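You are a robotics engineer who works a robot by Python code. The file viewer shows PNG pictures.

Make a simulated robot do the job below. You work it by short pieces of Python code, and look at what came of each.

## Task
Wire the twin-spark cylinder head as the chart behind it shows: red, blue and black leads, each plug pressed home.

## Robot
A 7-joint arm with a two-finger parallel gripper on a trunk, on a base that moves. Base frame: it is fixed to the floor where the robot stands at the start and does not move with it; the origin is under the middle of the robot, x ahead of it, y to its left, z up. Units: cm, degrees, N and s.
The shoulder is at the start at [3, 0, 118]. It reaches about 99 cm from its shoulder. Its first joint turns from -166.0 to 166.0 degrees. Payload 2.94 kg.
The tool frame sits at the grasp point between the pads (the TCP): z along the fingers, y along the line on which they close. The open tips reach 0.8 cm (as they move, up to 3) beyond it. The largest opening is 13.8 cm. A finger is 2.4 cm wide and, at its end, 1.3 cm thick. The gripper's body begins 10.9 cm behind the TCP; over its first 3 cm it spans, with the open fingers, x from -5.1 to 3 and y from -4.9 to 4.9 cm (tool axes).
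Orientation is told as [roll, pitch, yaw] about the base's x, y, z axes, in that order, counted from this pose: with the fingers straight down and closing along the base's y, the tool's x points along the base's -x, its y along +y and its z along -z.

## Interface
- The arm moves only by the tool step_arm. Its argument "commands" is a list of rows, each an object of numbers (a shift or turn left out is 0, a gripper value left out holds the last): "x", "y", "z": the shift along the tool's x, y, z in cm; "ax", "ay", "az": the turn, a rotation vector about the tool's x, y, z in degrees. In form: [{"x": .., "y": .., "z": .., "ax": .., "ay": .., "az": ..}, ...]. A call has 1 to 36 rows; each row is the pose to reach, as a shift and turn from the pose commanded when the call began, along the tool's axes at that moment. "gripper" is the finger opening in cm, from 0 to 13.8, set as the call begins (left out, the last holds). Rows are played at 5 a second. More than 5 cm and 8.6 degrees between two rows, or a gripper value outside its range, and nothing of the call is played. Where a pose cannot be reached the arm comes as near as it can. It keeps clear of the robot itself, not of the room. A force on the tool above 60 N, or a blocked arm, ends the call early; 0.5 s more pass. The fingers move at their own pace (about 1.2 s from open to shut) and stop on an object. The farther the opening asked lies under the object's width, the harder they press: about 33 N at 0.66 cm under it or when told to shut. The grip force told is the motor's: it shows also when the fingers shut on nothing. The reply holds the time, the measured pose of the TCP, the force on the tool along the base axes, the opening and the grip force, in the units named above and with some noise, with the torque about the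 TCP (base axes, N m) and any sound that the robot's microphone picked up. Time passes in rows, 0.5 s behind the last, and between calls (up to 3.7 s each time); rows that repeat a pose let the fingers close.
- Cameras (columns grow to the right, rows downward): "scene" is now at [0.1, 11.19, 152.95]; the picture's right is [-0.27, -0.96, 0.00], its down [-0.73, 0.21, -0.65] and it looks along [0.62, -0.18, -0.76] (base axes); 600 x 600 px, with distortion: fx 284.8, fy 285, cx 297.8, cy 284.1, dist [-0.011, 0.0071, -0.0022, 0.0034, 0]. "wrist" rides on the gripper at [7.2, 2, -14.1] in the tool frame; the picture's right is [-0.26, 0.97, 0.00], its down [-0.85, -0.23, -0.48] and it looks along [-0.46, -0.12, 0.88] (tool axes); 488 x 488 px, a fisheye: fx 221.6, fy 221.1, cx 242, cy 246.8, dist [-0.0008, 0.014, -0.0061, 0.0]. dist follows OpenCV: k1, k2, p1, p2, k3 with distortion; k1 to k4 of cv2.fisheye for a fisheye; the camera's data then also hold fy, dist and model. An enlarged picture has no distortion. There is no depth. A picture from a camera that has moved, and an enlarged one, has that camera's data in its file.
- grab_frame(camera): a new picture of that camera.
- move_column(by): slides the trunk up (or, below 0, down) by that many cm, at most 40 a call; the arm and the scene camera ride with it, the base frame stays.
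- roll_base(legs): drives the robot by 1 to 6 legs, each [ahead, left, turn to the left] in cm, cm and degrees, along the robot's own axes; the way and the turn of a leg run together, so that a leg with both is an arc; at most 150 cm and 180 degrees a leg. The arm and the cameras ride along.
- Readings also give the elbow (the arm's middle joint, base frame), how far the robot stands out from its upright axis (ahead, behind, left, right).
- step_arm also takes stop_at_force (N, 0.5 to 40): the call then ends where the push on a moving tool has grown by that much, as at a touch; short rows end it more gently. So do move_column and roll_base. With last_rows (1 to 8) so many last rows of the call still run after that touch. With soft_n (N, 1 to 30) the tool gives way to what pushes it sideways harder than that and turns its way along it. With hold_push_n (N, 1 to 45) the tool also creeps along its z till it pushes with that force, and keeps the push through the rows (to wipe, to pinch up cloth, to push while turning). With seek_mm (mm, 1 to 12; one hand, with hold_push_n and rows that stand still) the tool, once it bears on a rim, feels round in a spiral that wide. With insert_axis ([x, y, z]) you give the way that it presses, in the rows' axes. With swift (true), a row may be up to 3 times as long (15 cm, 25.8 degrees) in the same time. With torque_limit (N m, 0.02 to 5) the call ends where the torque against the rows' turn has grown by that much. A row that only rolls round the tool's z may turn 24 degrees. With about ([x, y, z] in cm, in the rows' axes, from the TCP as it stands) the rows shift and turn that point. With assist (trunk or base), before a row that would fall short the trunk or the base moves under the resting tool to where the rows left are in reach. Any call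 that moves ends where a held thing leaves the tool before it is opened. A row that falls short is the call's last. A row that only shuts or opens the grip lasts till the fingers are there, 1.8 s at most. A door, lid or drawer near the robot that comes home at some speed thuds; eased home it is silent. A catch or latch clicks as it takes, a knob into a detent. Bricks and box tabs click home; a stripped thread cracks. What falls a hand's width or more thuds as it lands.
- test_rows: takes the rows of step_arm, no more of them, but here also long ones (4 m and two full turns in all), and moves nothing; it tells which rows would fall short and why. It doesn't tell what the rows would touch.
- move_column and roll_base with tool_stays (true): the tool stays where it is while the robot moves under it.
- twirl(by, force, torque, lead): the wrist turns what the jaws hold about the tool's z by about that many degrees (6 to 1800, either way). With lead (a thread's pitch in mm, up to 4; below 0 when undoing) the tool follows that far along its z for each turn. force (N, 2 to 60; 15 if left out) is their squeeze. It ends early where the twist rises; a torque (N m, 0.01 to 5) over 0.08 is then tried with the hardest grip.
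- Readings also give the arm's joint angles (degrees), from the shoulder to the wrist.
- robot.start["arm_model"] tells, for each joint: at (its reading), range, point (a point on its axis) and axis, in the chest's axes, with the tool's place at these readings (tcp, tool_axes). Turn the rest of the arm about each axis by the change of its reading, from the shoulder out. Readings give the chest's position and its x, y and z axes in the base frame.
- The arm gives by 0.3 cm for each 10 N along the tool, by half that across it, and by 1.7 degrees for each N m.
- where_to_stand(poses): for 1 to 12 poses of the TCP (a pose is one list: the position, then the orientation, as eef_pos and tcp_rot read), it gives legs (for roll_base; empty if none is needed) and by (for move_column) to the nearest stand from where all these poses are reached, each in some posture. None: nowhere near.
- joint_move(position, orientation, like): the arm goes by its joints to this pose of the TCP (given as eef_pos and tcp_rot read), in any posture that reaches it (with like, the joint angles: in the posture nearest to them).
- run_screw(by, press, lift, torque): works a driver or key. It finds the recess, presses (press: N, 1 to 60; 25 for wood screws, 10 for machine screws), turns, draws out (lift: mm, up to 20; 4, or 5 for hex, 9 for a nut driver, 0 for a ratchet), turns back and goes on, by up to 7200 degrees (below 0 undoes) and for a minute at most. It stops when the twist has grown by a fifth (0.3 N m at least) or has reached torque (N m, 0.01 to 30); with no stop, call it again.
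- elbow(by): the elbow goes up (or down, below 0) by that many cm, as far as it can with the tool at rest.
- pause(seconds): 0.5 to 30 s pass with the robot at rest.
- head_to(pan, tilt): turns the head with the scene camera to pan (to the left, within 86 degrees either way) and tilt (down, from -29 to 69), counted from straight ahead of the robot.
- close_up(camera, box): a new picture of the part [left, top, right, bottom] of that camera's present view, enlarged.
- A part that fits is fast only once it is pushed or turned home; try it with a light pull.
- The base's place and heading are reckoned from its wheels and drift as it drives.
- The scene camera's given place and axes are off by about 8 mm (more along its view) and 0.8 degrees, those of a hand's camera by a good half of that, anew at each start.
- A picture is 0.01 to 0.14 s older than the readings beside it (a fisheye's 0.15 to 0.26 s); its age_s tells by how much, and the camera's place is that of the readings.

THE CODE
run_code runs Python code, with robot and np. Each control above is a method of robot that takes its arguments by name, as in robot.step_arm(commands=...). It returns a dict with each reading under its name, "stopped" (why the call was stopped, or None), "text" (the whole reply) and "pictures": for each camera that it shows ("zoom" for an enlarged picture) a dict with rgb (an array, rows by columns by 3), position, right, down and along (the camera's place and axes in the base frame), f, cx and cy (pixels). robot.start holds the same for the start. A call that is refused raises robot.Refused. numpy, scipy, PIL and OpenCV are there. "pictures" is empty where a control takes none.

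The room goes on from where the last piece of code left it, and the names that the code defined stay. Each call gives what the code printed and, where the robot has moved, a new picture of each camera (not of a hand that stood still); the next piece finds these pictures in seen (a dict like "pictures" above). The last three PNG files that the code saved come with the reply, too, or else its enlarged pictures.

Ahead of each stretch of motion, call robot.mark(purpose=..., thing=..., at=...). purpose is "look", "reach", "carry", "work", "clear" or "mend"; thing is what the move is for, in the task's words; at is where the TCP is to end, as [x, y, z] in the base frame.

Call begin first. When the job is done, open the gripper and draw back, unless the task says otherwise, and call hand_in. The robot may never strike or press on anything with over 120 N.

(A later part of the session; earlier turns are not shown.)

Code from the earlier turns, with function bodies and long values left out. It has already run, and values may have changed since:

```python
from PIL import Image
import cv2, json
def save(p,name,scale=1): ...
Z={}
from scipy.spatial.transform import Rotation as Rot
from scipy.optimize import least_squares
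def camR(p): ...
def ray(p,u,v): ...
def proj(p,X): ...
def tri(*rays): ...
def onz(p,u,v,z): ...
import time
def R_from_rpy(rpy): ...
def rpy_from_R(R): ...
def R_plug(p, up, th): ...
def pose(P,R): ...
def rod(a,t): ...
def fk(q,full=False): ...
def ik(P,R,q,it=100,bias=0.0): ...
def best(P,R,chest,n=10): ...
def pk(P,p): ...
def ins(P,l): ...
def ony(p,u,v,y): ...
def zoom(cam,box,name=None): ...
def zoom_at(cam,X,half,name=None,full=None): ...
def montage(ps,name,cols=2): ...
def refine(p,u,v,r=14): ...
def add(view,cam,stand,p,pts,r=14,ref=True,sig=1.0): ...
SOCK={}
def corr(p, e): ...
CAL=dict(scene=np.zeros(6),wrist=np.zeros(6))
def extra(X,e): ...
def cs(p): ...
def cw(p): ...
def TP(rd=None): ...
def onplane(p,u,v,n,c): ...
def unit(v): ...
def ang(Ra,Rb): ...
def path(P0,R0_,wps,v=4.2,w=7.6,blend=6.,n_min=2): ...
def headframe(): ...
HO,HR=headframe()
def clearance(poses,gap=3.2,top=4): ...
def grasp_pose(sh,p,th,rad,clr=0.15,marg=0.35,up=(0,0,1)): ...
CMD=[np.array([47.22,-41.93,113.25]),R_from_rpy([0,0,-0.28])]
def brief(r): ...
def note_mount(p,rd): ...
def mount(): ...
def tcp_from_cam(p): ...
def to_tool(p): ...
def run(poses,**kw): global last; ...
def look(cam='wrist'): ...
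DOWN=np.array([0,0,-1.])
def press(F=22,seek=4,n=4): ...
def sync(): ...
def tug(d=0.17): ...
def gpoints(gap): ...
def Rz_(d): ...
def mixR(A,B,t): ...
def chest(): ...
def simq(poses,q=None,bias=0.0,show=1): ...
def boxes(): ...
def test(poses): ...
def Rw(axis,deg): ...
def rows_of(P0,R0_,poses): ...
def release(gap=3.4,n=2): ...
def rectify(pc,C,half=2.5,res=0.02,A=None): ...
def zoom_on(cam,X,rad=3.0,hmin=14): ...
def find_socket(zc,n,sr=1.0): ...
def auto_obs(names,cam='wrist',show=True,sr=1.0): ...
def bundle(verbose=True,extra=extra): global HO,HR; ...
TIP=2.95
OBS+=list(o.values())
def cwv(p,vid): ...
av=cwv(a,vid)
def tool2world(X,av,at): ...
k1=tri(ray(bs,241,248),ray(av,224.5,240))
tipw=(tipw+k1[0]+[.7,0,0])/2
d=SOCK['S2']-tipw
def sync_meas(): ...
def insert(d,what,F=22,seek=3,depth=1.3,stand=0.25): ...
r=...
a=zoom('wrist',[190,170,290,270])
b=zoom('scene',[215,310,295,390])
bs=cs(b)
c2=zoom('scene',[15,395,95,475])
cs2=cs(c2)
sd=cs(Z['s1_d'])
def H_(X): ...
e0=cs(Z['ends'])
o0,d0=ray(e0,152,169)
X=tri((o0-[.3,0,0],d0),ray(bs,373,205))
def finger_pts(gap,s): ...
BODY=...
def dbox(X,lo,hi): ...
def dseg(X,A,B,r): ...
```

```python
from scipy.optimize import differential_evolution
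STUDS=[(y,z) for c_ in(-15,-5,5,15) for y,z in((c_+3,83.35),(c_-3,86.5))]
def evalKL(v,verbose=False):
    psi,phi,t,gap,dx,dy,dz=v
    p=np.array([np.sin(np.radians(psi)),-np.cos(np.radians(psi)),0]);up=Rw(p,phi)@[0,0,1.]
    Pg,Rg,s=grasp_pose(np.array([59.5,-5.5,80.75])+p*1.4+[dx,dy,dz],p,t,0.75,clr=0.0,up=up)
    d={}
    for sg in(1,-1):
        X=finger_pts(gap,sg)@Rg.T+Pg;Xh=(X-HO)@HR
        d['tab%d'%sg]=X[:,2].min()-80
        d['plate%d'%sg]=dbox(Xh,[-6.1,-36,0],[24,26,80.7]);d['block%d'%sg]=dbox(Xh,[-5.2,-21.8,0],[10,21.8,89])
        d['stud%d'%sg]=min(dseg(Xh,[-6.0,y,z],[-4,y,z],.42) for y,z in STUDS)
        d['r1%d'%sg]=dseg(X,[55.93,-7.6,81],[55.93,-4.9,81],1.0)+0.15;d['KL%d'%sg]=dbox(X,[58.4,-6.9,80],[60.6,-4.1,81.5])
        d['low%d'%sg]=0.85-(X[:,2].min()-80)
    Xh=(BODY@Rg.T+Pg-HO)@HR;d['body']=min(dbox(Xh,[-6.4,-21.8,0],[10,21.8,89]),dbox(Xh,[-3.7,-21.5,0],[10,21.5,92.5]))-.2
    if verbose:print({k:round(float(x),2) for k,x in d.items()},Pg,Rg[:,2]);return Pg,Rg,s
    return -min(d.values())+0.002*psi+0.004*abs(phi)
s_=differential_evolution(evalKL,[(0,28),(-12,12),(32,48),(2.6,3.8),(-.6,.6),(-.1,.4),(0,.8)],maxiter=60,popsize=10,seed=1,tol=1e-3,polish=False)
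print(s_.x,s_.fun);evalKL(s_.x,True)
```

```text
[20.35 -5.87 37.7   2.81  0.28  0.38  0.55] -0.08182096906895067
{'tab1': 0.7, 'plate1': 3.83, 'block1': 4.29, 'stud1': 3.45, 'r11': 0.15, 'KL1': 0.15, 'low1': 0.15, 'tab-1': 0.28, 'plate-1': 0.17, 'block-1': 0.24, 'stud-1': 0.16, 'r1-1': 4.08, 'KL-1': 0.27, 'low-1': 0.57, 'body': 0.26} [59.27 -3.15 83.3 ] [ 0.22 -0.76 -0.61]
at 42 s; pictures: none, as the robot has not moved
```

```python
from scipy.optimize import minimize
def world_boxes():
    zh=SOCK['F1'][2];m=HR.T@(SOCK['M1']-HO)
    B=[([-28,-70,60],[42,70,80]),([-6.1,-36,70],[24,26,80.7]),([-3.6,-21.3,70],[10.2,21.3,zh]),([-5.3,-21.8,70],[10.5,21.8,89]),([13,-18.5,70],[23,18.5,zh-.5]),([m[0]-3.6,m[1]-6.2,70],[m[0]+9.4,m[1]+3.2,m[2]]),([40,-70,60],[60,70,140])]
    return np.array([b[0] for b in B],float),np.array([b[1] for b in B],float)
class Rod:
    """inextensible cable, clamped at node 0; the last two segments are the free plug"""
    def __init__(s,pts,Lg=9.,mp=20.,mu=0.6,rp=1.0,lp=3.6,L=48.,N=24):
        s.l=np.r_[np.full(N,L/N),lp/2,lp/2];s.n=N+2;s.EI=Lg**3;s.mu=mu
        s.m=np.r_[np.full(N,L/N),mp/2,mp/2];s.r=np.r_[np.full(N,0.3),rp,rp];s.k=np.r_[2*s.EI/(L/N),np.full(N-1,s.EI/(L/N)),2*s.EI/(L/N),20*s.EI]
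        pts=np.array(pts,float);d=np.r_[0,np.cumsum(np.linalg.norm(np.diff(pts,axis=0),axis=1))];q=np.r_[0,np.cumsum(s.l)]*d[-1]/s.l.sum()
        X=np.array([np.interp(q,d,pts[:,k]) for k in range(3)]).T;s.x0=X[0];T=np.diff(X,axis=0);s.T=T/np.linalg.norm(T,axis=1)[:,None]
        s.X=s.x0+np.cumsum(s.T*s.l[:,None],0);s.lo,s.hi=world_boxes();s.N=np.where(s.X[:,2]<81.3,s.m,0);s.nrm=np.tile([0,0,1.],(s.n,1));s.end=None
    def contact(s,X):
        Y=((X-HO)@HR)[:,None,:];a=s.lo-Y;b=Y-s.hi;d=np.maximum(a,b);sg=np.where(b>a,1.,-1.);o=np.maximum(d,0);no=np.linalg.norm(o,axis=2)
        ins=no<1e-9;dist=np.where(ins,d.max(2),no);g=np.where(ins[...,None],(d==d.max(2)[...,None])*1.,o/np.maximum(no,1e-9)[...,None])*sg
        pen=np.maximum(s.r[:,None]+0.1-dist,0);kc=60.;return 0.5*kc*(pen**2).sum(),(kc*pen[...,None]*g).sum(1)@HR.T
    def step(s,x0,t0,it=150):
        Xp=s.X.copy();t0=unit(t0)
        def f(v):
            V=v.reshape(-1,3);nv=np.linalg.norm(V,axis=1)[:,None];T=V/nv;X=x0+np.cumsum(T*s.l[:,None],0)
            D=T-np.r_[[t0],T[:-1]];E=0.5*(s.k*(D**2).sum(1)).sum();gT=s.k[:,None]*D;gT[:-1]-=s.k[1:,None]*D[1:]
            Ec,Fc=s.contact(X);E+=Ec+(s.m*X[:,2]).sum();gX=-Fc;gX[:,2]+=s.m
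            dx=X-Xp;dt=dx-s.nrm*(dx*s.nrm).sum(1)[:,None];q=np.sqrt((dt**2).sum(1)+0.03**2);E+=(s.mu*s.N*q).sum()+0.005*(dx**2).sum();gX+=(s.mu*s.N/q)[:,None]*dt+0.01*dx
            if s.end is not None:
                e=X[-2:]-s.end;E+=100*(e**2).sum();gX[-2:]+=200*e
            gT+=np.cumsum(gX[::-1],0)[::-1]*s.l[:,None];g=(gT-T*(gT*T).sum(1)[:,None])/nv
            return E,g.ravel()
        V=minimize(f,s.T.ravel(),jac=True,method='L-BFGS-B',options=dict(maxiter=it,maxcor=30,ftol=1e-13)).x.reshape(-1,3)
        s.T=V/np.linalg.norm(V,axis=1)[:,None];s.x0=np.array(x0);s.X=x0+np.cumsum(s.T*s.l[:,None],0)
        F=s.contact(s.X)[1];n=np.linalg.norm(F,axis=1);s.N=0.5*s.N+0.5*n;s.nrm=np.where(n[:,None]>1e-6,F/np.maximum(n,1e-6)[:,None],s.nrm)
    def follow(s,keys,ds=1.0):
        for x,t in keys:
            a=s.x0.copy();ta=getattr(s,'t0',s.T[0]).copy();t=unit(t);n=int(max(np.linalg.norm(x-a)/ds,np.degrees(np.arccos(np.clip(ta@t,-1,1)))/4,1))
            for i in range(1,n+1): s.step(a+(np.array(x)-a)*i/n,ta+(t-ta)*i/n)
            s.t0=t
        return s
    def plug(s): return s.X[-2].round(1),s.T[-1].round(2)
def draw(rods,name,pics=None):
    im=np.full((480,900,3),235,np.uint8);f=lambda X:(int(560-X[1]*6.4),int(470-(X[0]-38)*6.4))
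    lo,hi=world_boxes()
    for a,b in zip(lo,hi):
        q=[HO+HR@np.array(x) for x in[(a[0],a[1],0),(a[0],b[1],0),(b[0],b[1],0),(b[0],a[1],0)]];cv2.polylines(im,[np.array([f(x+[0,25,0]) for x in q])],True,(120,120,120),1)
    for n,X in SOCK.items():
        if not n.startswith('bolt'):cv2.circle(im,f(X+[0,25,0]),3,(0,0,0),-1)
    for X,col in rods:
        cv2.polylines(im,[np.array([f(x+[0,25,0]) for x in X])],False,col,2);cv2.line(im,f(X[-3]+[0,25,0]),f(X[-1]+[0,25,0]),col,8)
        for x in X[2::5]:cv2.putText(im,'%d'%x[2],f(x+[0,25,0]),0,.35,(0,0,0),1)
    Image.fromarray(im).save(name+'.png')
cz=cs(zoom('scene',[270,240,410,380]))
obs_px=np.array([(382,130),(405,88),(430,130),(440,175),(425,260),(395,320),(350,370),(280,410),(200,450),(150,475),(105,495)])
t0=time.time();out=[]
for Lg,mp,col in((8,20,(255,0,0)),(11,20,(0,160,0)),(14,20,(0,0,255)),(14,50,(200,120,0))):
    rd=Rod([(65.2,-62.7,80.75),(63.3,-48,80.4),(61,-30,80.4),(59.7,-15.2,80.75),(59.4,-12.4,80.75)],Lg,mp,0.6,0.7,2.8)
    rd.follow([((65.2,-62.7,87),(-.13,1,0)),((72,-52,97),(-.05,.38,.92)),((76,-40,94),(0,0,1)),((75.9,-40.1,88.8),(0,0,1))],1.5)
    X=np.r_[[rd.x0],rd.X];px=proj(cz,X);dense=np.concatenate([np.linspace(px[i],px[i+1],10) for i in range(len(px)-1)])
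    print(Lg,mp,rd.plug(),'top',X[:,2].max().round(1),np.round([np.linalg.norm(dense-o_,axis=1).min() for o_ in obs_px]),round(time.time()-t0));out.append((X,col))
draw(out,'sim')
```

```text
8 20 (array([ 59.6, -14.5,  80.6]), array([-0.08,  1.  ,  0.05])) top 92.1 [ 3. 24. 14. 43. 60. 37. 11.  1. 10. 18. 23.] 2
11 20 (array([ 59.5, -13.5,  80.6]), array([-0.06,  1.  ,  0.05])) top 93.8 [ 3. 18. 11. 28. 53. 50. 35. 18.  5. 16. 22.] 4
14 20 (array([ 58.7, -12.3,  80.5]), array([0.29, 0.96, 0.  ])) top 95.4 [ 3. 15.  3.  3. 10. 21. 34. 49. 37. 18.  1.] 6
14 50 (array([ 59. , -13. ,  80.3]), array([ 0.3 ,  0.95, -0.02])) top 95.5 [ 3. 15.  0.  3. 17. 29. 39. 50. 34. 13.  6.] 8
at 42 s; pictures: sim.png
```

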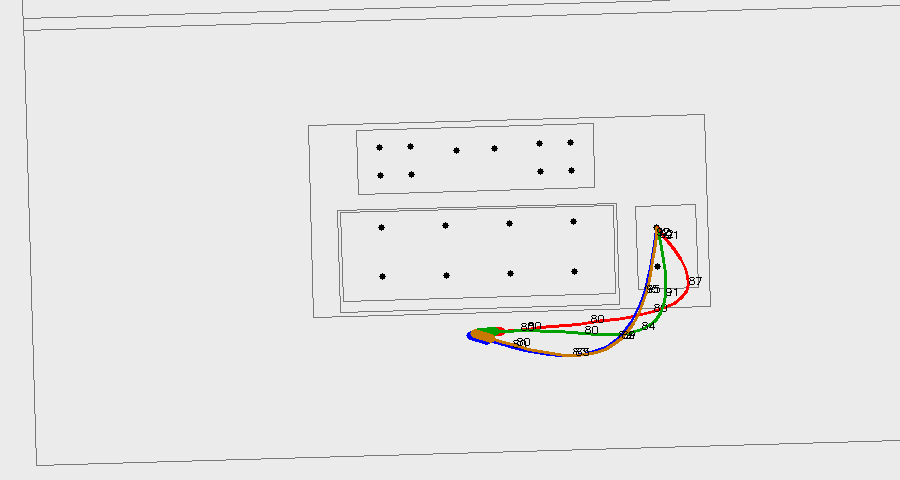

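```python
KL0=[(58.3,44.3,80.75),(58.8,30,80.4),(59.3,10,80.4),(59.5,-4.1,80.75),(59.5,-6.9,80.75)]
print(np.array([onz(cs2,*uv,81.5) for uv in [(222,155),(208,218),(302,190),(316,126)]]))
U=(0,0,1);S1b=SOCK['S1']+[0,0,2.8]
paths={'direct':[((58.5,44,88),(0,-1,0)),((75,20,104),(0,-.5,.85)),(S1b+[0,0,5],U),(S1b,U)],
'back':[((60,46,88),(0,-1,0)),((82,48,100),(-.3,-.5,.8)),((92,25,104),U),(S1b+[0,0,5],U),(S1b,U)],
'high':[((60,46,90),(0,-1,0)),((70,50,115),(0,-1,.1)),((85,35,115),(0,-.4,.9)),((90,10,105),U),(S1b+[0,0,5],U),(S1b,U)],
'vhigh':[((60,46,90),(0,-1,0)),((68,52,125),(0,-1,0)),((85,40,122),(-.3,-.4,.8)),((92,10,108),U),(S1b+[0,0,5],U),(S1b,U)]}
out=[]
for (n,k),col in zip(paths.items(),((255,0,0),(0,160,0),(0,0,255),(200,120,0))):
    for mp,mu in((25,0.5),(50,0.8)):
        rd=Rod(KL0,14.5,mp,mu,0.75,2.8).follow(k,1.5);X=np.r_[[rd.x0],rd.X];print(n,rd.plug());out.append((X,col))
draw(out,'sim')
```

```text
[[59.17 46.53 81.5 ]
 [57.23 46.45 81.5 ]
 [57.31 43.88 81.5 ]
 [59.3  43.92 81.5 ]]
direct (array([ 58.1, -13.9,  81.1]), array([-0.47,  0.53, -0.71]))
direct (array([60. , -9.9, 80.8]), array([-0.29,  0.64, -0.71]))
back (array([61.1,  9.8, 80.8]), array([-0.89, -0.18, -0.42]))
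back (array([61.4,  9.2, 80.9]), array([-0.71, -0.18, -0.69]))
high (array([66.2, 16.4, 81.2]), array([-0.16,  0.55, -0.82]))
high (array([64.2, 15.8, 80.8]), array([-0.37,  0.51, -0.78]))
vhigh (array([76.8, 26.3, 80.8]), array([-0.6 ,  0.66, -0.46]))
vhigh (array([72.6, 27.6, 80.6]), array([-0.35,  0.84, -0.41]))
at 42 s; pictures: sim.png
```

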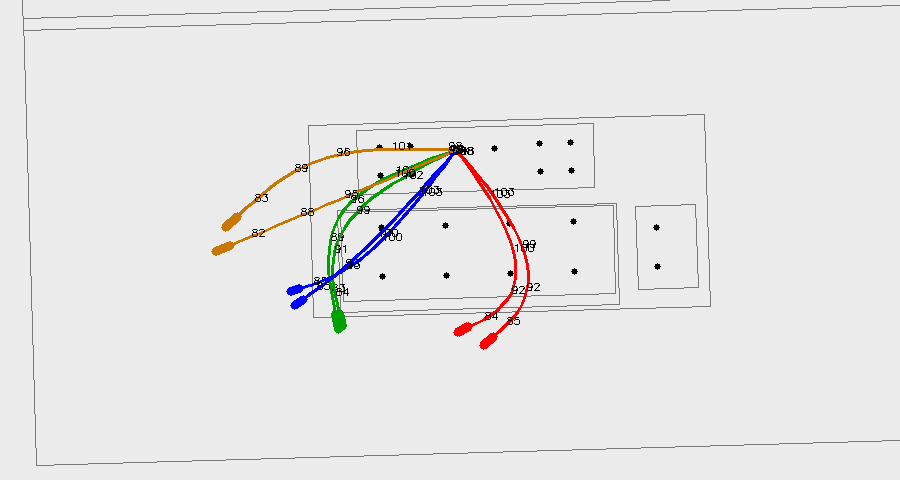

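```python
def evalKL(v,verbose=False,allow=0.45):
    psi,phi,t,gap,dx,dy,dz=v
    p=np.array([np.sin(np.radians(psi)),-np.cos(np.radians(psi)),0]);up=Rw(p,phi)@[0,0,1.]
    Pg,Rg,s=grasp_pose(np.array([59.5,-5.5,80.75])+p*1.4+[dx,dy,dz],p,t,0.75,clr=0.0,up=up)
    d={}
    for sg in(1,-1):
        X=finger_pts(gap,sg)@Rg.T+Pg;Xh=(X-HO)@HR
        d['tab%d'%sg]=X[:,2].min()-80
        d['plate%d'%sg]=dbox(Xh,[-6.1,-36,0],[24,26,80.7]);d['block%d'%sg]=dbox(Xh,[-5.2,-21.8,0],[10,21.8,89])
        d['stud%d'%sg]=min(dseg(Xh,[-6.0,y,z],[-4,y,z],.42) for y,z in STUDS)
        d['r1%d'%sg]=dseg(X,[55.93,-7.6,81],[55.93,-4.9,81],1.0)+allow;d['KL%d'%sg]=dbox(X,[58.4,-6.9,80],[60.6,-4.1,81.5])
        d['low%d'%sg]=0.7-(X[:,2].min()-80)
    Xh=(BODY@Rg.T+Pg-HO)@HR;d['body']=min(dbox(Xh,[-6.4,-21.8,0],[10,21.8,89]),dbox(Xh,[-3.7,-21.5,0],[10,21.5,92.5]))-.2
    if verbose:print({k:round(float(x),2) for k,x in d.items()},Pg,Rg[:,2]);return Pg,Rg,s
    return -min(d.values())+0.003*psi+0.008*abs(phi)
for seed in(1,2):
    s_=differential_evolution(evalKL,[(0,28),(-12,12),(30,48),(2.6,3.8),(-.6,.6),(-.1,.3),(0,.8)],maxiter=70,popsize=10,seed=seed,tol=1e-3,polish=False)
    print(s_.x,s_.fun);evalKL(s_.x,True)
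KLi=[(59.5,-4.1,80.75),(59.3,10,80.4),(58.8,30,80.4),(58.3,43.9,80.75),(58.2,46.5,80.75)]
out=[]
for mp,mu,col in((25,0.5,(255,0,0)),(50,0.8,(0,0,255))):
    rd=Rod(KLi,14.5,mp,mu,0.75,2.8).follow([((57,-2,92),(0,1,0)),((60,-2,102),(0,.9,.4)),((82,-6,104),(0,.2,1)),(S1b+[0,0,3],U),(S1b,U)],1.5);X=np.r_[[rd.x0],rd.X];print(rd.plug());out.append((X,col))
draw(out,'sim')
```

```text
[17.42  0.04 38.88  2.82  0.03  0.3   0.13] -0.07679150471099379
{'tab1': 0.13, 'plate1': 4.05, 'block1': 4.74, 'stud1': 3.95, 'r11': 0.14, 'KL1': 0.13, 'low1': 0.57, 'tab-1': 0.13, 'plate-1': 0.28, 'block-1': 0.67, 'stud-1': 0.13, 'r1-1': 4.21, 'KL-1': 0.13, 'low-1': 0.57, 'body': 0.67} [58.93 -3.29 82.92] [ 0.23 -0.74 -0.63]
[ 7.76  4.69 47.9   2.91 -0.12  0.29  0.4 ] -0.11216699245971018
{'tab1': 0.18, 'plate1': 4.37, 'block1': 5.22, 'stud1': 4.29, 'r11': 0.19, 'KL1': 0.44, 'low1': 0.52, 'tab-1': 0.52, 'plate-1': 0.21, 'block-1': 0.64, 'stud-1': 0.17, 'r1-1': 4.31, 'KL-1': 0.17, 'low-1': 0.18, 'body': 0.64} [58.95 -3.44 83.38] [ 0.15 -0.66 -0.74]
(array([66.6, 24.7, 80.8]), array([-0.49,  0.77, -0.4 ]))
(array([65.8, 25.3, 80.7]), array([-0.51,  0.78, -0.37]))
at 42 s; pictures: sim.png
```

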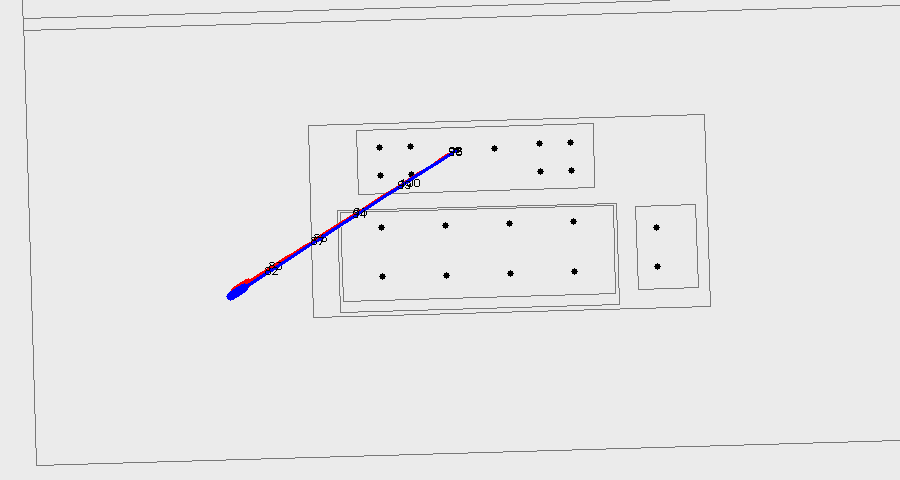

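```python
vKL=[17.5,0.0,38.5,2.85,0.03,0.3,0.2];Pg,Rg,s_t=evalKL(vKL,True);th=38.5
P0,Rn=CMD[0].copy(),CMD[1].copy();pre=Pg-4.5*Rg[:,2]
wps=[(P0-7*Rn[:,2]+[0,0,2.5],Rn),(np.array([62,-3,106.]),mixR(Rn,Rg,0.72)),(pre+[-2.5,3,7],Rg),(pre,Rg)]
ps=path(*CMD,wps);print(len(ps),ang(Rn,Rg),clearance(ps[2:],2.85));qs=simq(ps,show=4)
if test(ps+[(Pg,Rg)]):
    robot.mark(purpose='clear',thing='black lead plug in S2',at=[float(x) for x in wps[0][0]])
    release(2.85,1)
    robot.mark(purpose='reach',thing='second black lead',at=[float(x) for x in Pg])
    r=run(ps)
    w=look();Pc,Rc=tcp_from_cam(w);print(Pc-CMD[0],ang(Rc,CMD[1]))
    look('scene');a=zoom('wrist',[185,165,305,285]);b=zoom('scene',[215,310,295,390]);montage([a,b],'m1')
```

```text
{'tab1': 0.2, 'plate1': 4.08, 'block1': 4.75, 'stud1': 3.96, 'r11': 0.11, 'KL1': 0.14, 'low1': 0.5, 'tab-1': 0.2, 'plate-1': 0.27, 'block-1': 0.66, 'stud-1': 0.08, 'r1-1': 4.22, 'KL-1': 0.13, 'low-1': 0.5, 'body': 0.69} [58.93 -3.29 82.98] [ 0.24 -0.75 -0.62]
24 132.54748726959508 [((0.2, 21), ('finger', 'studs')), ((1.5, 21), ('finger', 'block')), ((2.4, 21), ('finger', 'plate')), ((3.0, 21), ('finger', 'table'))]
0 [ 85. -15.  97.] [ -1.  32.  -2. 125.  -8. -22.   6.] 0.0 elbow [ 49. -15. 147.]
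4 [ 78. -13. 103.] [-13.  15. -11. 132.  -7.  -4.  -4.] 0.0 elbow [ 39. -13. 152.]
8 [ 72.  -9. 104.] [-53.  12. -39. 130. -19.  20.  -6.] 0.0 elbow [ 35.  -8. 153.]
12 [ 66.  -6. 105.] [-64.  13. -35. 125. -28.  43. -11.] 0.0 elbow [ 34.  -6. 152.]
16 [ 60.  -2. 103.] [-70.  24. -27. 121. -28.  57. -20.] 0.0 elbow [ 35.   1. 150.]
20 [56.  2. 92.] [-74.  48. -17. 113. -28.  60. -26.] 0.0 elbow [ 36.  12. 140.]
23 [58.  0. 86.] [-71.  57. -18. 111. -30.  53. -25.] 0.0 elbow [ 39.  15. 135.]
TEST: every row is in reach
t 43.1 P [86.33, -15.06, 95.26] rpy [0.4, -45.1, 2.1] F [0.1, 0.0, 1.1] gap 2.79 0.0 q [ -1.  35.  -2. 122.  -8. -23.   6.] err [ 0.15 -0.13 -0.19] 0.26 chest [24.14, -15.16, 118.1]
  > mean force: [-0.76, 0.28, -0.95]
  > joints allow a turn about the tool's z of: [300.0, -300.0]
t 48.4 P [58.05, -0.16, 85.59] rpy [-0.4, 51.5, 107.1] F [0.1, -0.4, -0.1] gap 2.79 0.0 q [-67.  56. -14. 111. -34.  54. -21.] err [ 0.18 -0.23 -0.19] 0.26 chest [24.14, -15.16, 118.14]
  > joints allow a turn about the tool's z of: [230.0, -170.0]
[ 0.17 -0.09 -0.14] 0.23542153020762188
at 48 s; pictures: scene, wrist, m1.png
```

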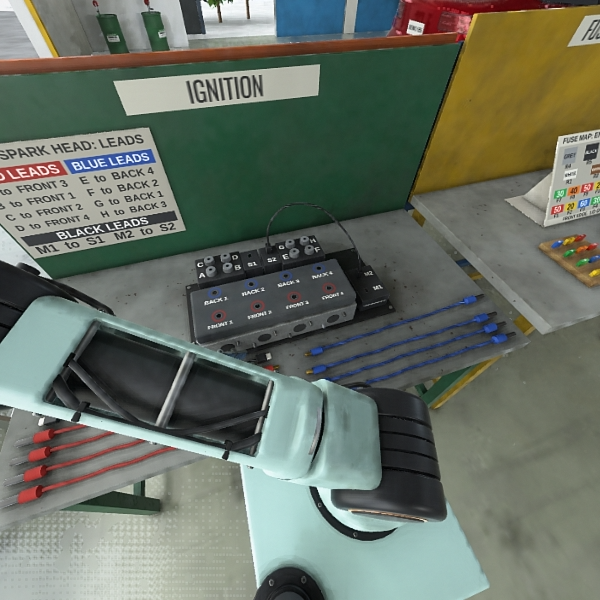

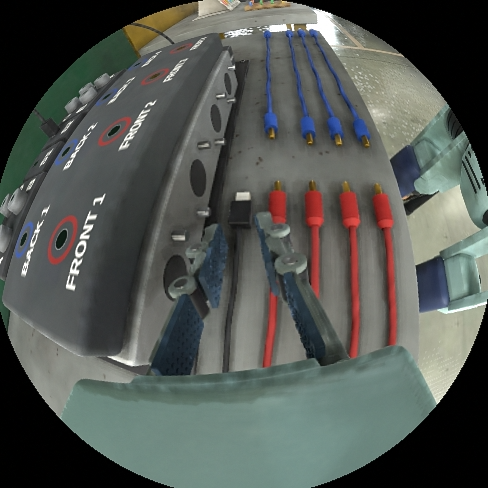

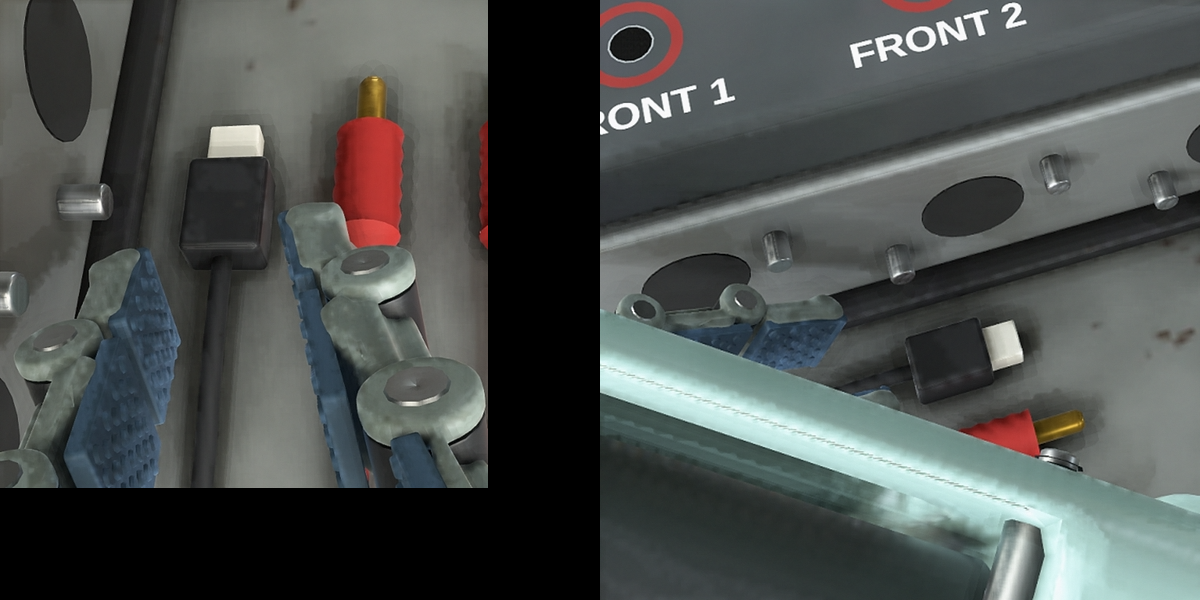

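```python
o=auto_obs(['F1','F2','F3','B1'],sr=1.4)
OBS+=list(o.values());ve=bundle(False);vid=list(o.values())[0][0];print(ve[vid])
av=cwv(a,vid);at=to_tool(a)
c=np.array([onz(av,*uv,81.5) for uv in [(187,158),(267,156),(261,250),(179,251)]]);print(c,c.mean(0))
print('r1',onz(av,372,100,81),onz(av,369,170,81),'stud',onz(av,108,202,83.35))
def true_tcp(av,at):
    R=camR(av)@camR(at).T;return av['position']-R@at['position'],R
Pt,Rt=true_tcp(av,at);print('tcp',Pt,Pt-CMD[0],ang(Rt,CMD[1]))
print('pads',onplane(at,142,250,[1,0,0],1.2),onplane(at,279,215,[1,0,0],1.2),onplane(at,180,345,[1,0,0],-1.2))
print('plug in tool',(c-Pt)@Rt,'planned',(np.array([[60.6,-6.9,81.5],[58.4,-6.9,81.5],[58.4,-4.1,81.5],[60.6,-4.1,81.5]])-pre)@Rg)
```

```text
F1 94 [ 0.2  -0.14]; F2 91 [ 0.23 -0.23]; F3 96 [ 0.24 -0.31]; B1 92 [ 0.28 -0.12]; 
mean shift [ 0.02 -0.03  0.05]
rms 0.43 worst [('s0', 'boltBR', 1.7), ('w1', 'boltBR', 1.5), ('w0', 'B3', 1.3), ('w1', 'F1', 1.1)]
scene [ 0.53  0.41  0.35 -0.09  0.64 -0.09] [0.15 0.15 0.11 0.1  0.11 0.1 ]
wrist [ 0.2  -0.18  0.17  0.23 -0.08 -0.01] [0.06 0.06 0.09 0.09 0.09 0.11]
[ 0.04  0.04 -0.01 -0.    0.04  0.04]
[[60.88 -6.77 81.5 ]
 [58.68 -6.82 81.5 ]
 [58.5  -4.04 81.5 ]
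 [60.65 -3.96 81.5 ]] [59.68 -5.4  81.5 ]
r1 [56.11 -8.92 81.  ] [56.03 -6.71 81.  ] stud [62.   -4.3  83.35]
tcp [57.99  0.01 85.62] [ 0.12 -0.07 -0.16] 0.24455743494208051
pads [ 1.2  -1.48  2.61] [1.2  1.51 2.61] [-1.2  -1.37  2.58]
plug in tool [[ 1.35 -0.73  8.3 ]
 [ 0.97  1.39  7.82]
 [-0.72  0.73  5.7 ]
 [-0.37 -1.35  6.15]] planned [[ 1.3  -0.51  8.51]
 [ 0.89  1.59  7.99]
 [-0.77  0.75  5.9 ]
 [-0.36 -1.35  6.42]]
at 48 s; pictures: obs.png
```

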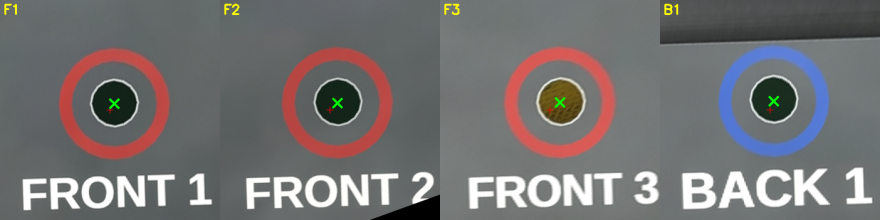

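```python
Pe=CMD[0]+Rg@np.array([0,-0.08,4.2])
ps=[(CMD[0]+Rg@np.array([0,-0.08,z]),Rg) for z in(0.5,1.0,1.5,2,2.5,3,3.4,3.7,4.0,4.2)]
r=run(ps,stop_at_force=4);print(r['ft_torque'])
if not r['stopped']:
    r=run([(CMD[0],Rg)]*2,gripper=0.0);print(r['ft_torque'])
w=look();Pc,Rc=tcp_from_cam(w);print(Pc,rpy_from_R(Rc))
look('scene');a=zoom('wrist',[195,185,295,285]);b=zoom('scene',[230,325,290,385]);montage([a,b],'m1')
```

```text
t 50.8 P [59.13, -3.08, 82.86] rpy [-0.4, 51.4, 107.2] F [0.9, 1.2, -0.7] gap 2.79 0.0 q [-66.  60. -15. 113. -36.  48. -20.] err [ 0.2  -0.04 -0.3 ] 0.27 chest [24.14, -15.15, 118.14]
  > joints allow a turn about the tool's z of: [260.0, -170.0]
[0.0, 0.01, 0.06]
t 51.8 P [59.13, -3.1, 82.85] rpy [-0.4, 51.4, 107.2] F [0.2, 0.8, 0.5] gap 2.33 32.9 q [-66.  60. -15. 113. -36.  48. -20.] err [ 0.2  -0.06 -0.31] 0.27 chest [24.14, -15.16, 118.14]
  > mean force: [-0.1, 0.76, -0.2]
  > joints allow a turn about the tool's z of: [260.0, -170.0]
[0.0, -0.04, 0.01]
[59.06 -3.12 82.94] [ -0.39  51.39 107.2 ]
at 52 s; pictures: scene, wrist, m1.png
```

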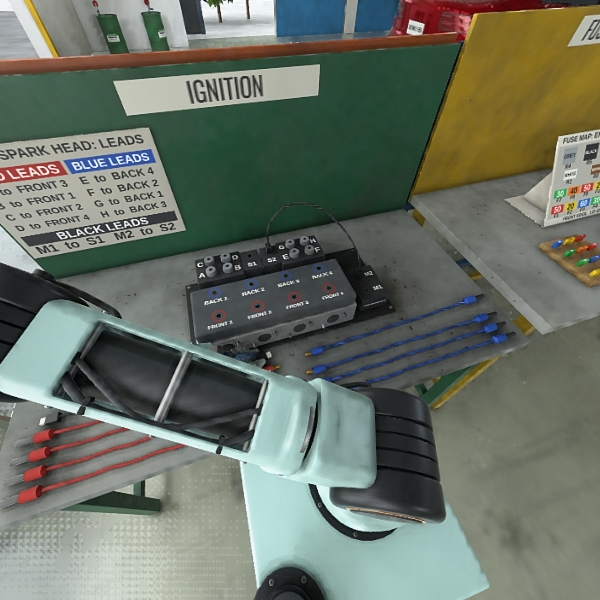

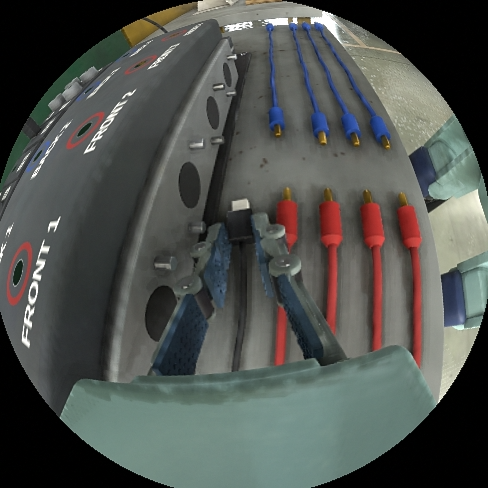

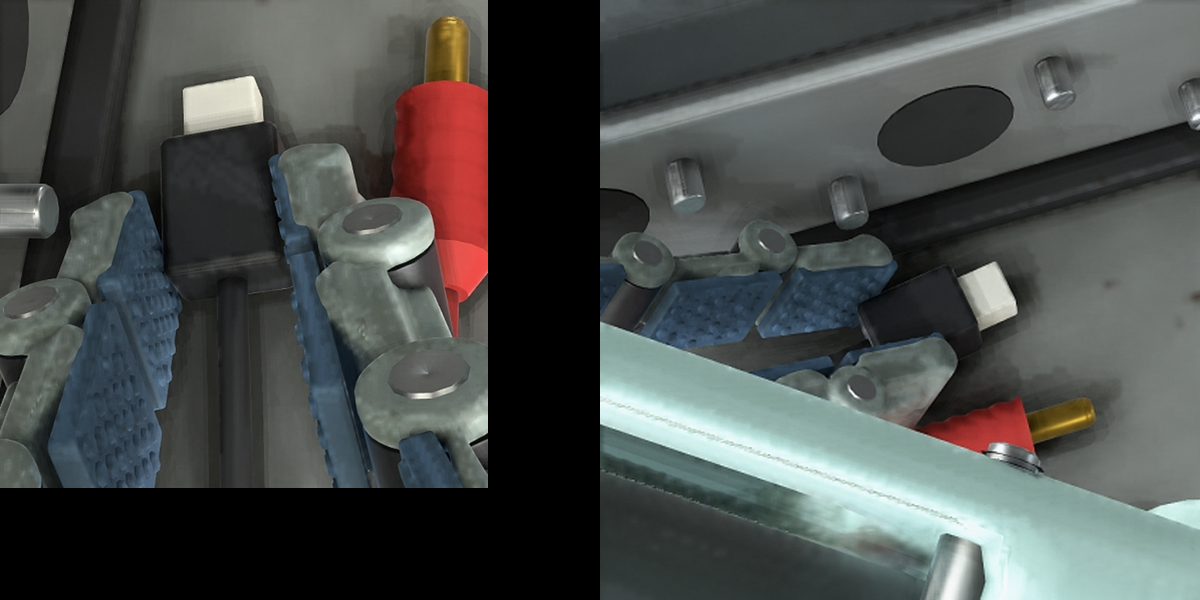

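```python
at=to_tool(a);aw=cw(a)
t_=np.radians(th);pa=np.array([np.sin(t_),0,np.cos(t_)]);ua=np.array([np.cos(t_),0,-np.sin(t_)])
u0=80.75-82.92
k=np.array([onplane(at,*uv,ua,u0+0.75) for uv in[(161,140),(276,121),(285,255),(167,274)]]);print(np.c_[k@pa,k[:,1]])
kb=np.array([onplane(at,*uv,ua,u0+0.36) for uv in[(183,87),(256,75)]]);print(np.c_[kb@pa,kb[:,1]])
pp=unit(k[0]+k[1]-k[2]-k[3]);print(pp,np.degrees(np.arcsin(pp[1])))
print('pad lead a',1.2*np.sin(t_)+TIP*np.cos(t_),'low corner a',-1.2*np.sin(t_)+TIP*np.cos(t_))
```

```text
[[ 4.2  -0.72]
 [ 3.97  1.4 ]
 [ 1.33  1.07]
 [ 1.51 -1.  ]]
[[ 5.5  -0.21]
 [ 5.33  1.2 ]]
[0.62 0.11 0.78] 6.486522088551269
pad lead a 3.0557116266797646 low corner a 1.5616764987494776
at 52 s; pictures: none, as the robot has not moved
```

```python
def arch(A,B,hA,hB,Lg=14.5,L=48.,bias=(0,0,0)):
    a_=SOCK[A]+[0,0,hA];b_=SOCK[B]+[0,0,hB];m=(a_+b_)/2+[0,0,15]+np.array(bias)
    rd=Rod([a_,a_+[0,0,8],m,b_+[0,0,8],b_,b_-[0,0,2.6]],Lg,0,0,0.3,2.6,L);rd.r[-3:]=0;rd.end=np.array([b_-[0,0,1.3],b_-[0,0,2.6]])
    for i in range(8):rd.step(a_,(0,0,1),400)
    return np.r_[[rd.x0],rd.X]
ARCH={'S2':arch('M2','S2',2.8,2.8)};print(ARCH['S2'][::2].round(1))
z=zoom('scene',[240,180,400,340]);zc=cs(z);im=np.asarray(z['rgb']).astype(np.uint8).copy()
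for x in proj(zc,ARCH['S2']):cv2.circle(im,(int(x[0]),int(x[1])),2,(255,255,0),-1)
montage([im],'m1',1)
```

```text
[[ 75.9 -40.2  88.8]
 [ 75.9 -40.1  92.8]
 [ 76.1 -39.7  96.8]
 [ 76.6 -38.6 100.6]
 [ 77.5 -36.7 104. ]
 [ 78.9 -34.  106.5]
 [ 80.5 -30.7 108. ]
 [ 82.2 -27.1 108.2]
 [ 83.9 -23.6 107.1]
 [ 85.4 -20.6 104.9]
 [ 86.5 -18.2 101.9]
 [ 87.4 -16.5  98.4]
 [ 88.  -15.3  94.7]
 [ 88.3 -14.6  92.2]]
at 52 s; pictures: m1.png
```

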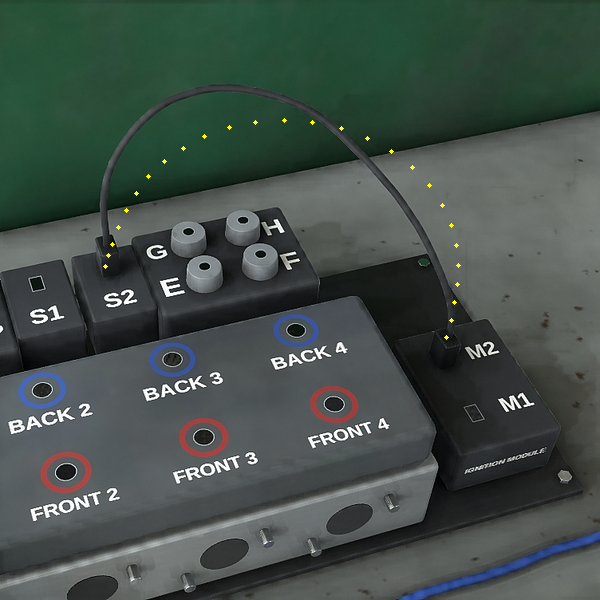

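```python
def R_for(p_t,u_t,p_w,u_w):
    def fr(p,u):
        p=unit(p);u=unit(np.array(u,float)-p*(np.array(u,float)@p));return np.array([p,u,np.cross(p,u)]).T
    return fr(p_w,u_w)@fr(p_t,u_t).T
p_t=pp;tip_t=kb.mean(0)-0.36*ua;s_t=(k[0]+k[1])/2-0.75*ua
Ri=R_for(p_t,ua,DOWN,HR[:,1]);Ph=SOCK['S1']+[0,0,2.0]-Ri@tip_t
P0=CMD[0].copy();Ra=Rg@Rz_(25);Rm=mixR(Rg@Rz_(95),Ri@Rz_(-80),0.5)
wps=[(P0-4.5*Rg[:,2]+[-.6,0,.5],Rg,2),(P0+[-3,2,13],Ra),(np.array([68,-4,106.]),Rm),(Ph+[0,0,6],Ri),(Ph,Ri)]
ps=path(*CMD,wps);print(len(ps),clearance(ps[2:],2.3),clearance([(SOCK['S1']-Ri@s_t,Ri)],2.3));qs=simq(ps,show=4)
if test(ps):
    robot.mark(purpose='carry',thing='black lead plug to S1',at=[float(x) for x in SOCK['S1']-Ri@s_t])
    r=run(ps)
    w=look();Pc,Rc=tcp_from_cam(w);print(Pc-CMD[0],ang(Rc,CMD[1]))
    look('scene');a=zoom('wrist',[180,150,300,270]);b=zoom_at('scene',SOCK['S1']+[0,0,2],20);montage([a,b],'m1')
    o=auto_obs(['S1','A','B','C','D','B2'])
```

```text
30 [((1.7, 0), ('finger', 'studs')), ((2.9, 0), ('finger', 'block')), ((4.1, 27), ('finger', 'sens')), ((4.5, 27), ('finger', 'coilL'))] [((0.8, 0), ('finger', 'sens')), ((1.9, 0), ('finger', 'coilL')), ((3.0, 0), ('finger', 'towL')), ((6.7, 0), ('finger', 'head'))]
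0 [58. -2. 84.] [-67.  58. -14. 113. -35.  51. -20.] 0.0 elbow [ 41.  14. 134.]
4 [56. -1. 95.] [-74.  43. -20. 119. -30.  59.  -6.] 0.0 elbow [ 36.  10. 142.]
8 [ 60.  -2. 100.] [-74.  39. -29. 115. -26.  63.  10.] 0.0 elbow [ 36.   8. 144.]
12 [ 65.  -3. 103.] [-72.  38. -37. 108. -21.  66.  26.] 0.0 elbow [ 37.   7. 145.]
16 [ 70.  -4. 106.] [-68.  42. -44.  98. -14.  69.  41.] 0.0 elbow [ 39.   8. 143.]
20 [ 77.  -5. 106.] [-59.  53. -49.  81.  -4.  75.  59.] 0.0 elbow [ 45.   9. 138.]
24 [ 84.  -6. 106.] [-48.  63. -52.  60.   6.  84.  79.] 0.0 elbow [ 51.   7. 133.]
28 [ 88.  -7. 101.] [-40.  72. -53.  47.  12.  87.  95.] 0.0 elbow [ 56.   5. 127.]
29 [88. -7. 99.] [-40.  73. -52.  47.  13.  86.  96.] 0.0 elbow [ 56.   5. 127.]
TEST: every row is in reach
t 53.6 P [56.77, -1.17, 95.35] rpy [-28.3, 44.5, 69.5] F [0.6, 0.1, 0.3] gap 0.01 24.9 q [-75.  42. -22. 119. -29.  59.  -4.] err [0. 0. 0.] 0.0 chest [24.14, -15.14, 118.04]
  > joints allow a turn about the tool's z of: [180.0, -190.0]
  > stopped in row 7: the held thing left the tool; the commanded pose is now the measured one
  STOPPED stopped in row 7: the held thing left the tool; the commanded pose is now the measured one
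[-0.05  0.2  -0.07] 0.13530258961559027
S1 49 [-0.46  0.57]; A 118 [-0.78  0.42]; B 118 [-0.62  0.48]; C 120 [-0.9   0.44]; D 113 [-0.76  0.54]; B2 88 [-0.31  0.45];
at 54 s; pictures: scene, wrist, m1.png, obs.png
```

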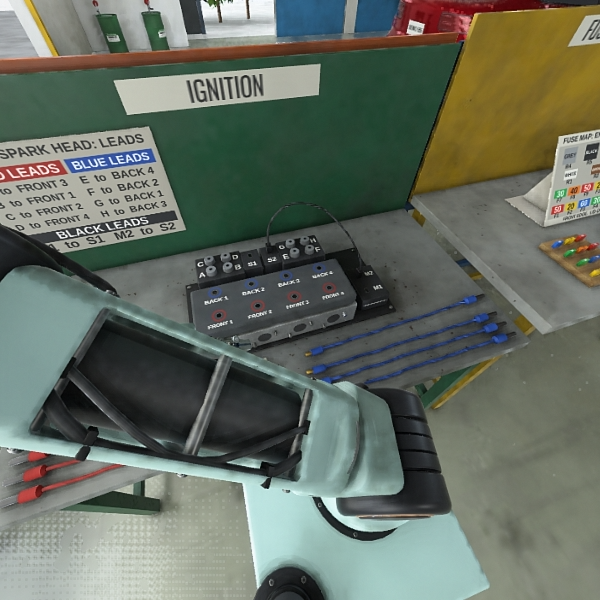

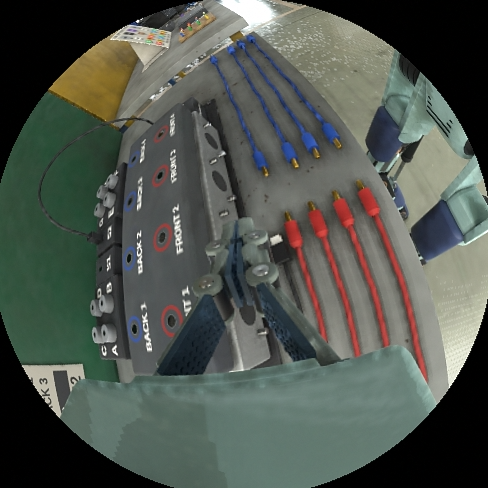

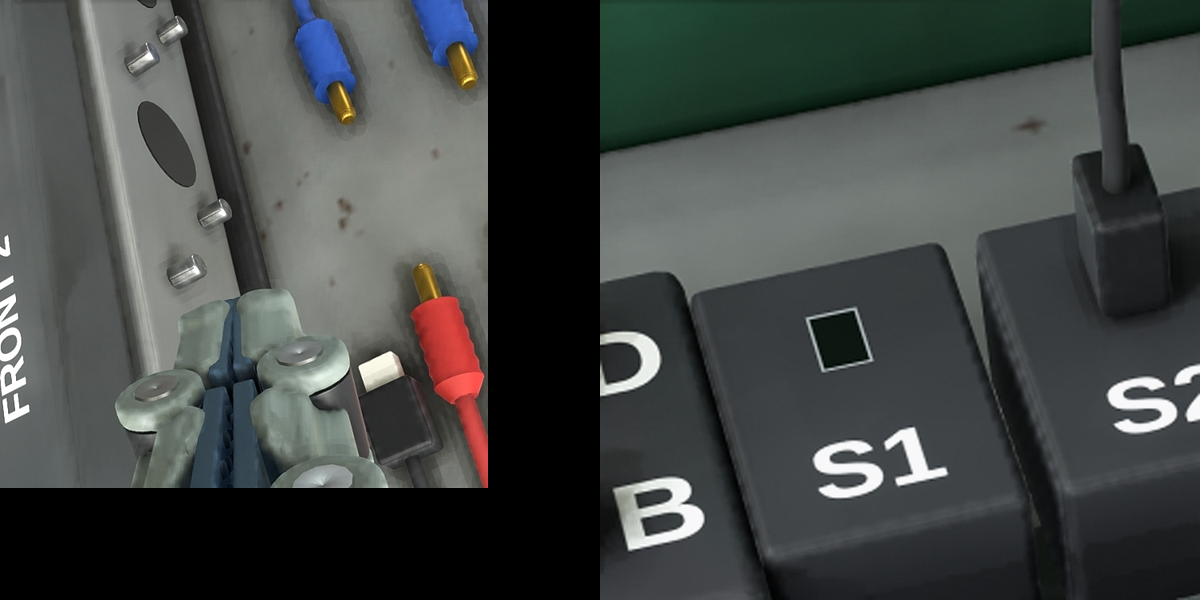

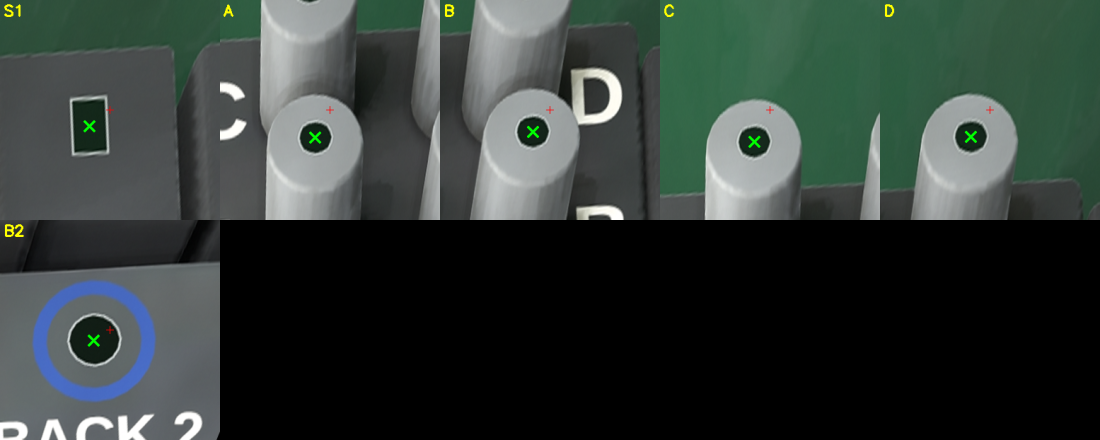

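```python
w=look();a=zoom('wrist',[255,195,345,285]);aw=cw(a);a2=zoom('wrist',[200,150,420,370]);montage([a,a2],'m1')
o=auto_obs(['F1','F2','F3','B2'],show=False)
```

```text
F1 75 [-0.36  0.26]; F2 93 [-0.18  0.36]; F3 91 [0.02 0.34]; B2 85 [-0.31  0.45];
at 54 s; pictures: m1.png
```

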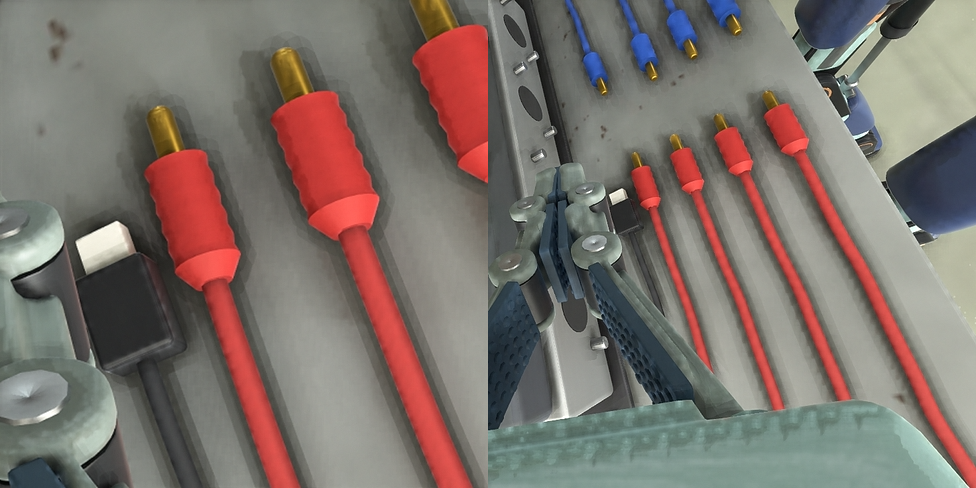

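```python
def pnp(o,prior=(.15,.2),cam='wrist'):
    ob=list(o.values())
    def res(e):
        r=[(proj(corr(x[3],CAL[cam]+e),SOCK[x[4]])-[x[5],x[6]])/x[7]/1.5 for x in ob]
        return np.r_[np.ravel(r),e[:3]/prior[0],e[3:]/prior[1]]
    s=least_squares(res,np.zeros(6),loss='soft_l1');print('view err',s.x,'res',np.abs(s.fun[:-6]).max().round(1));return s.x
o=auto_obs(['F1','F2','F3','F4','B1','B2','B3','S1','A','D'],show=False)
e=pnp(o,(.5,1.5));av=corr(a,CAL['wrist']+e);av2=corr(a2,CAL['wrist']+e)
c=np.array([onz(av,*uv,81.5) for uv in [(78,280),(142,252),(172,337),(105,366)]]);print(c,c.mean(0),unit(c[0]+c[1]-c[2]-c[3]))
print('r1',onz(av,160,118,81),onz(av,180,180,81),onz(av,205,262,81),'r2',onz(av,288,62,81),onz(av,340,205,81))
print('r1 cable',onz(av,283,480,80.5),onz(av2,213,350,80.35))
```

```text
F1 72 [-0.36  0.26]; F2 90 [-0.18  0.36]; F3 90 [0.02 0.34]; F4 81 [0.23 0.19]; B1 92 [-0.56  0.33]; B2 91 [-0.31  0.45]; B3 85 [-0.08  0.45]; S1 43 [-0.46  0.57]; A 121 [-0.78  0.42]; D 112 [-0.76  0.54]; 
view err [-0.19 -0.24 -0.08 -0.23  0.12  0.73] res 0.3
[[59.42 -5.42 81.5 ]
 [57.45 -5.53 81.5 ]
 [57.28 -3.01 81.5 ]
 [59.28 -2.83 81.5 ]] [58.36 -4.2  81.5 ] [ 0.06 -1.    0.  ]
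r1 [56.06 -9.29 81.  ] [56.02 -7.3  81.  ] [56.01 -4.82 81.  ] r2 [52.36 -9.32 81.  ] [52.32 -5.03 81.  ]
r1 cable [55.81  1.14 80.5 ] [55.65  7.29 80.35]
at 54 s; pictures: 185_zoom.png, 186_zoom.png, 187_zoom.png
```

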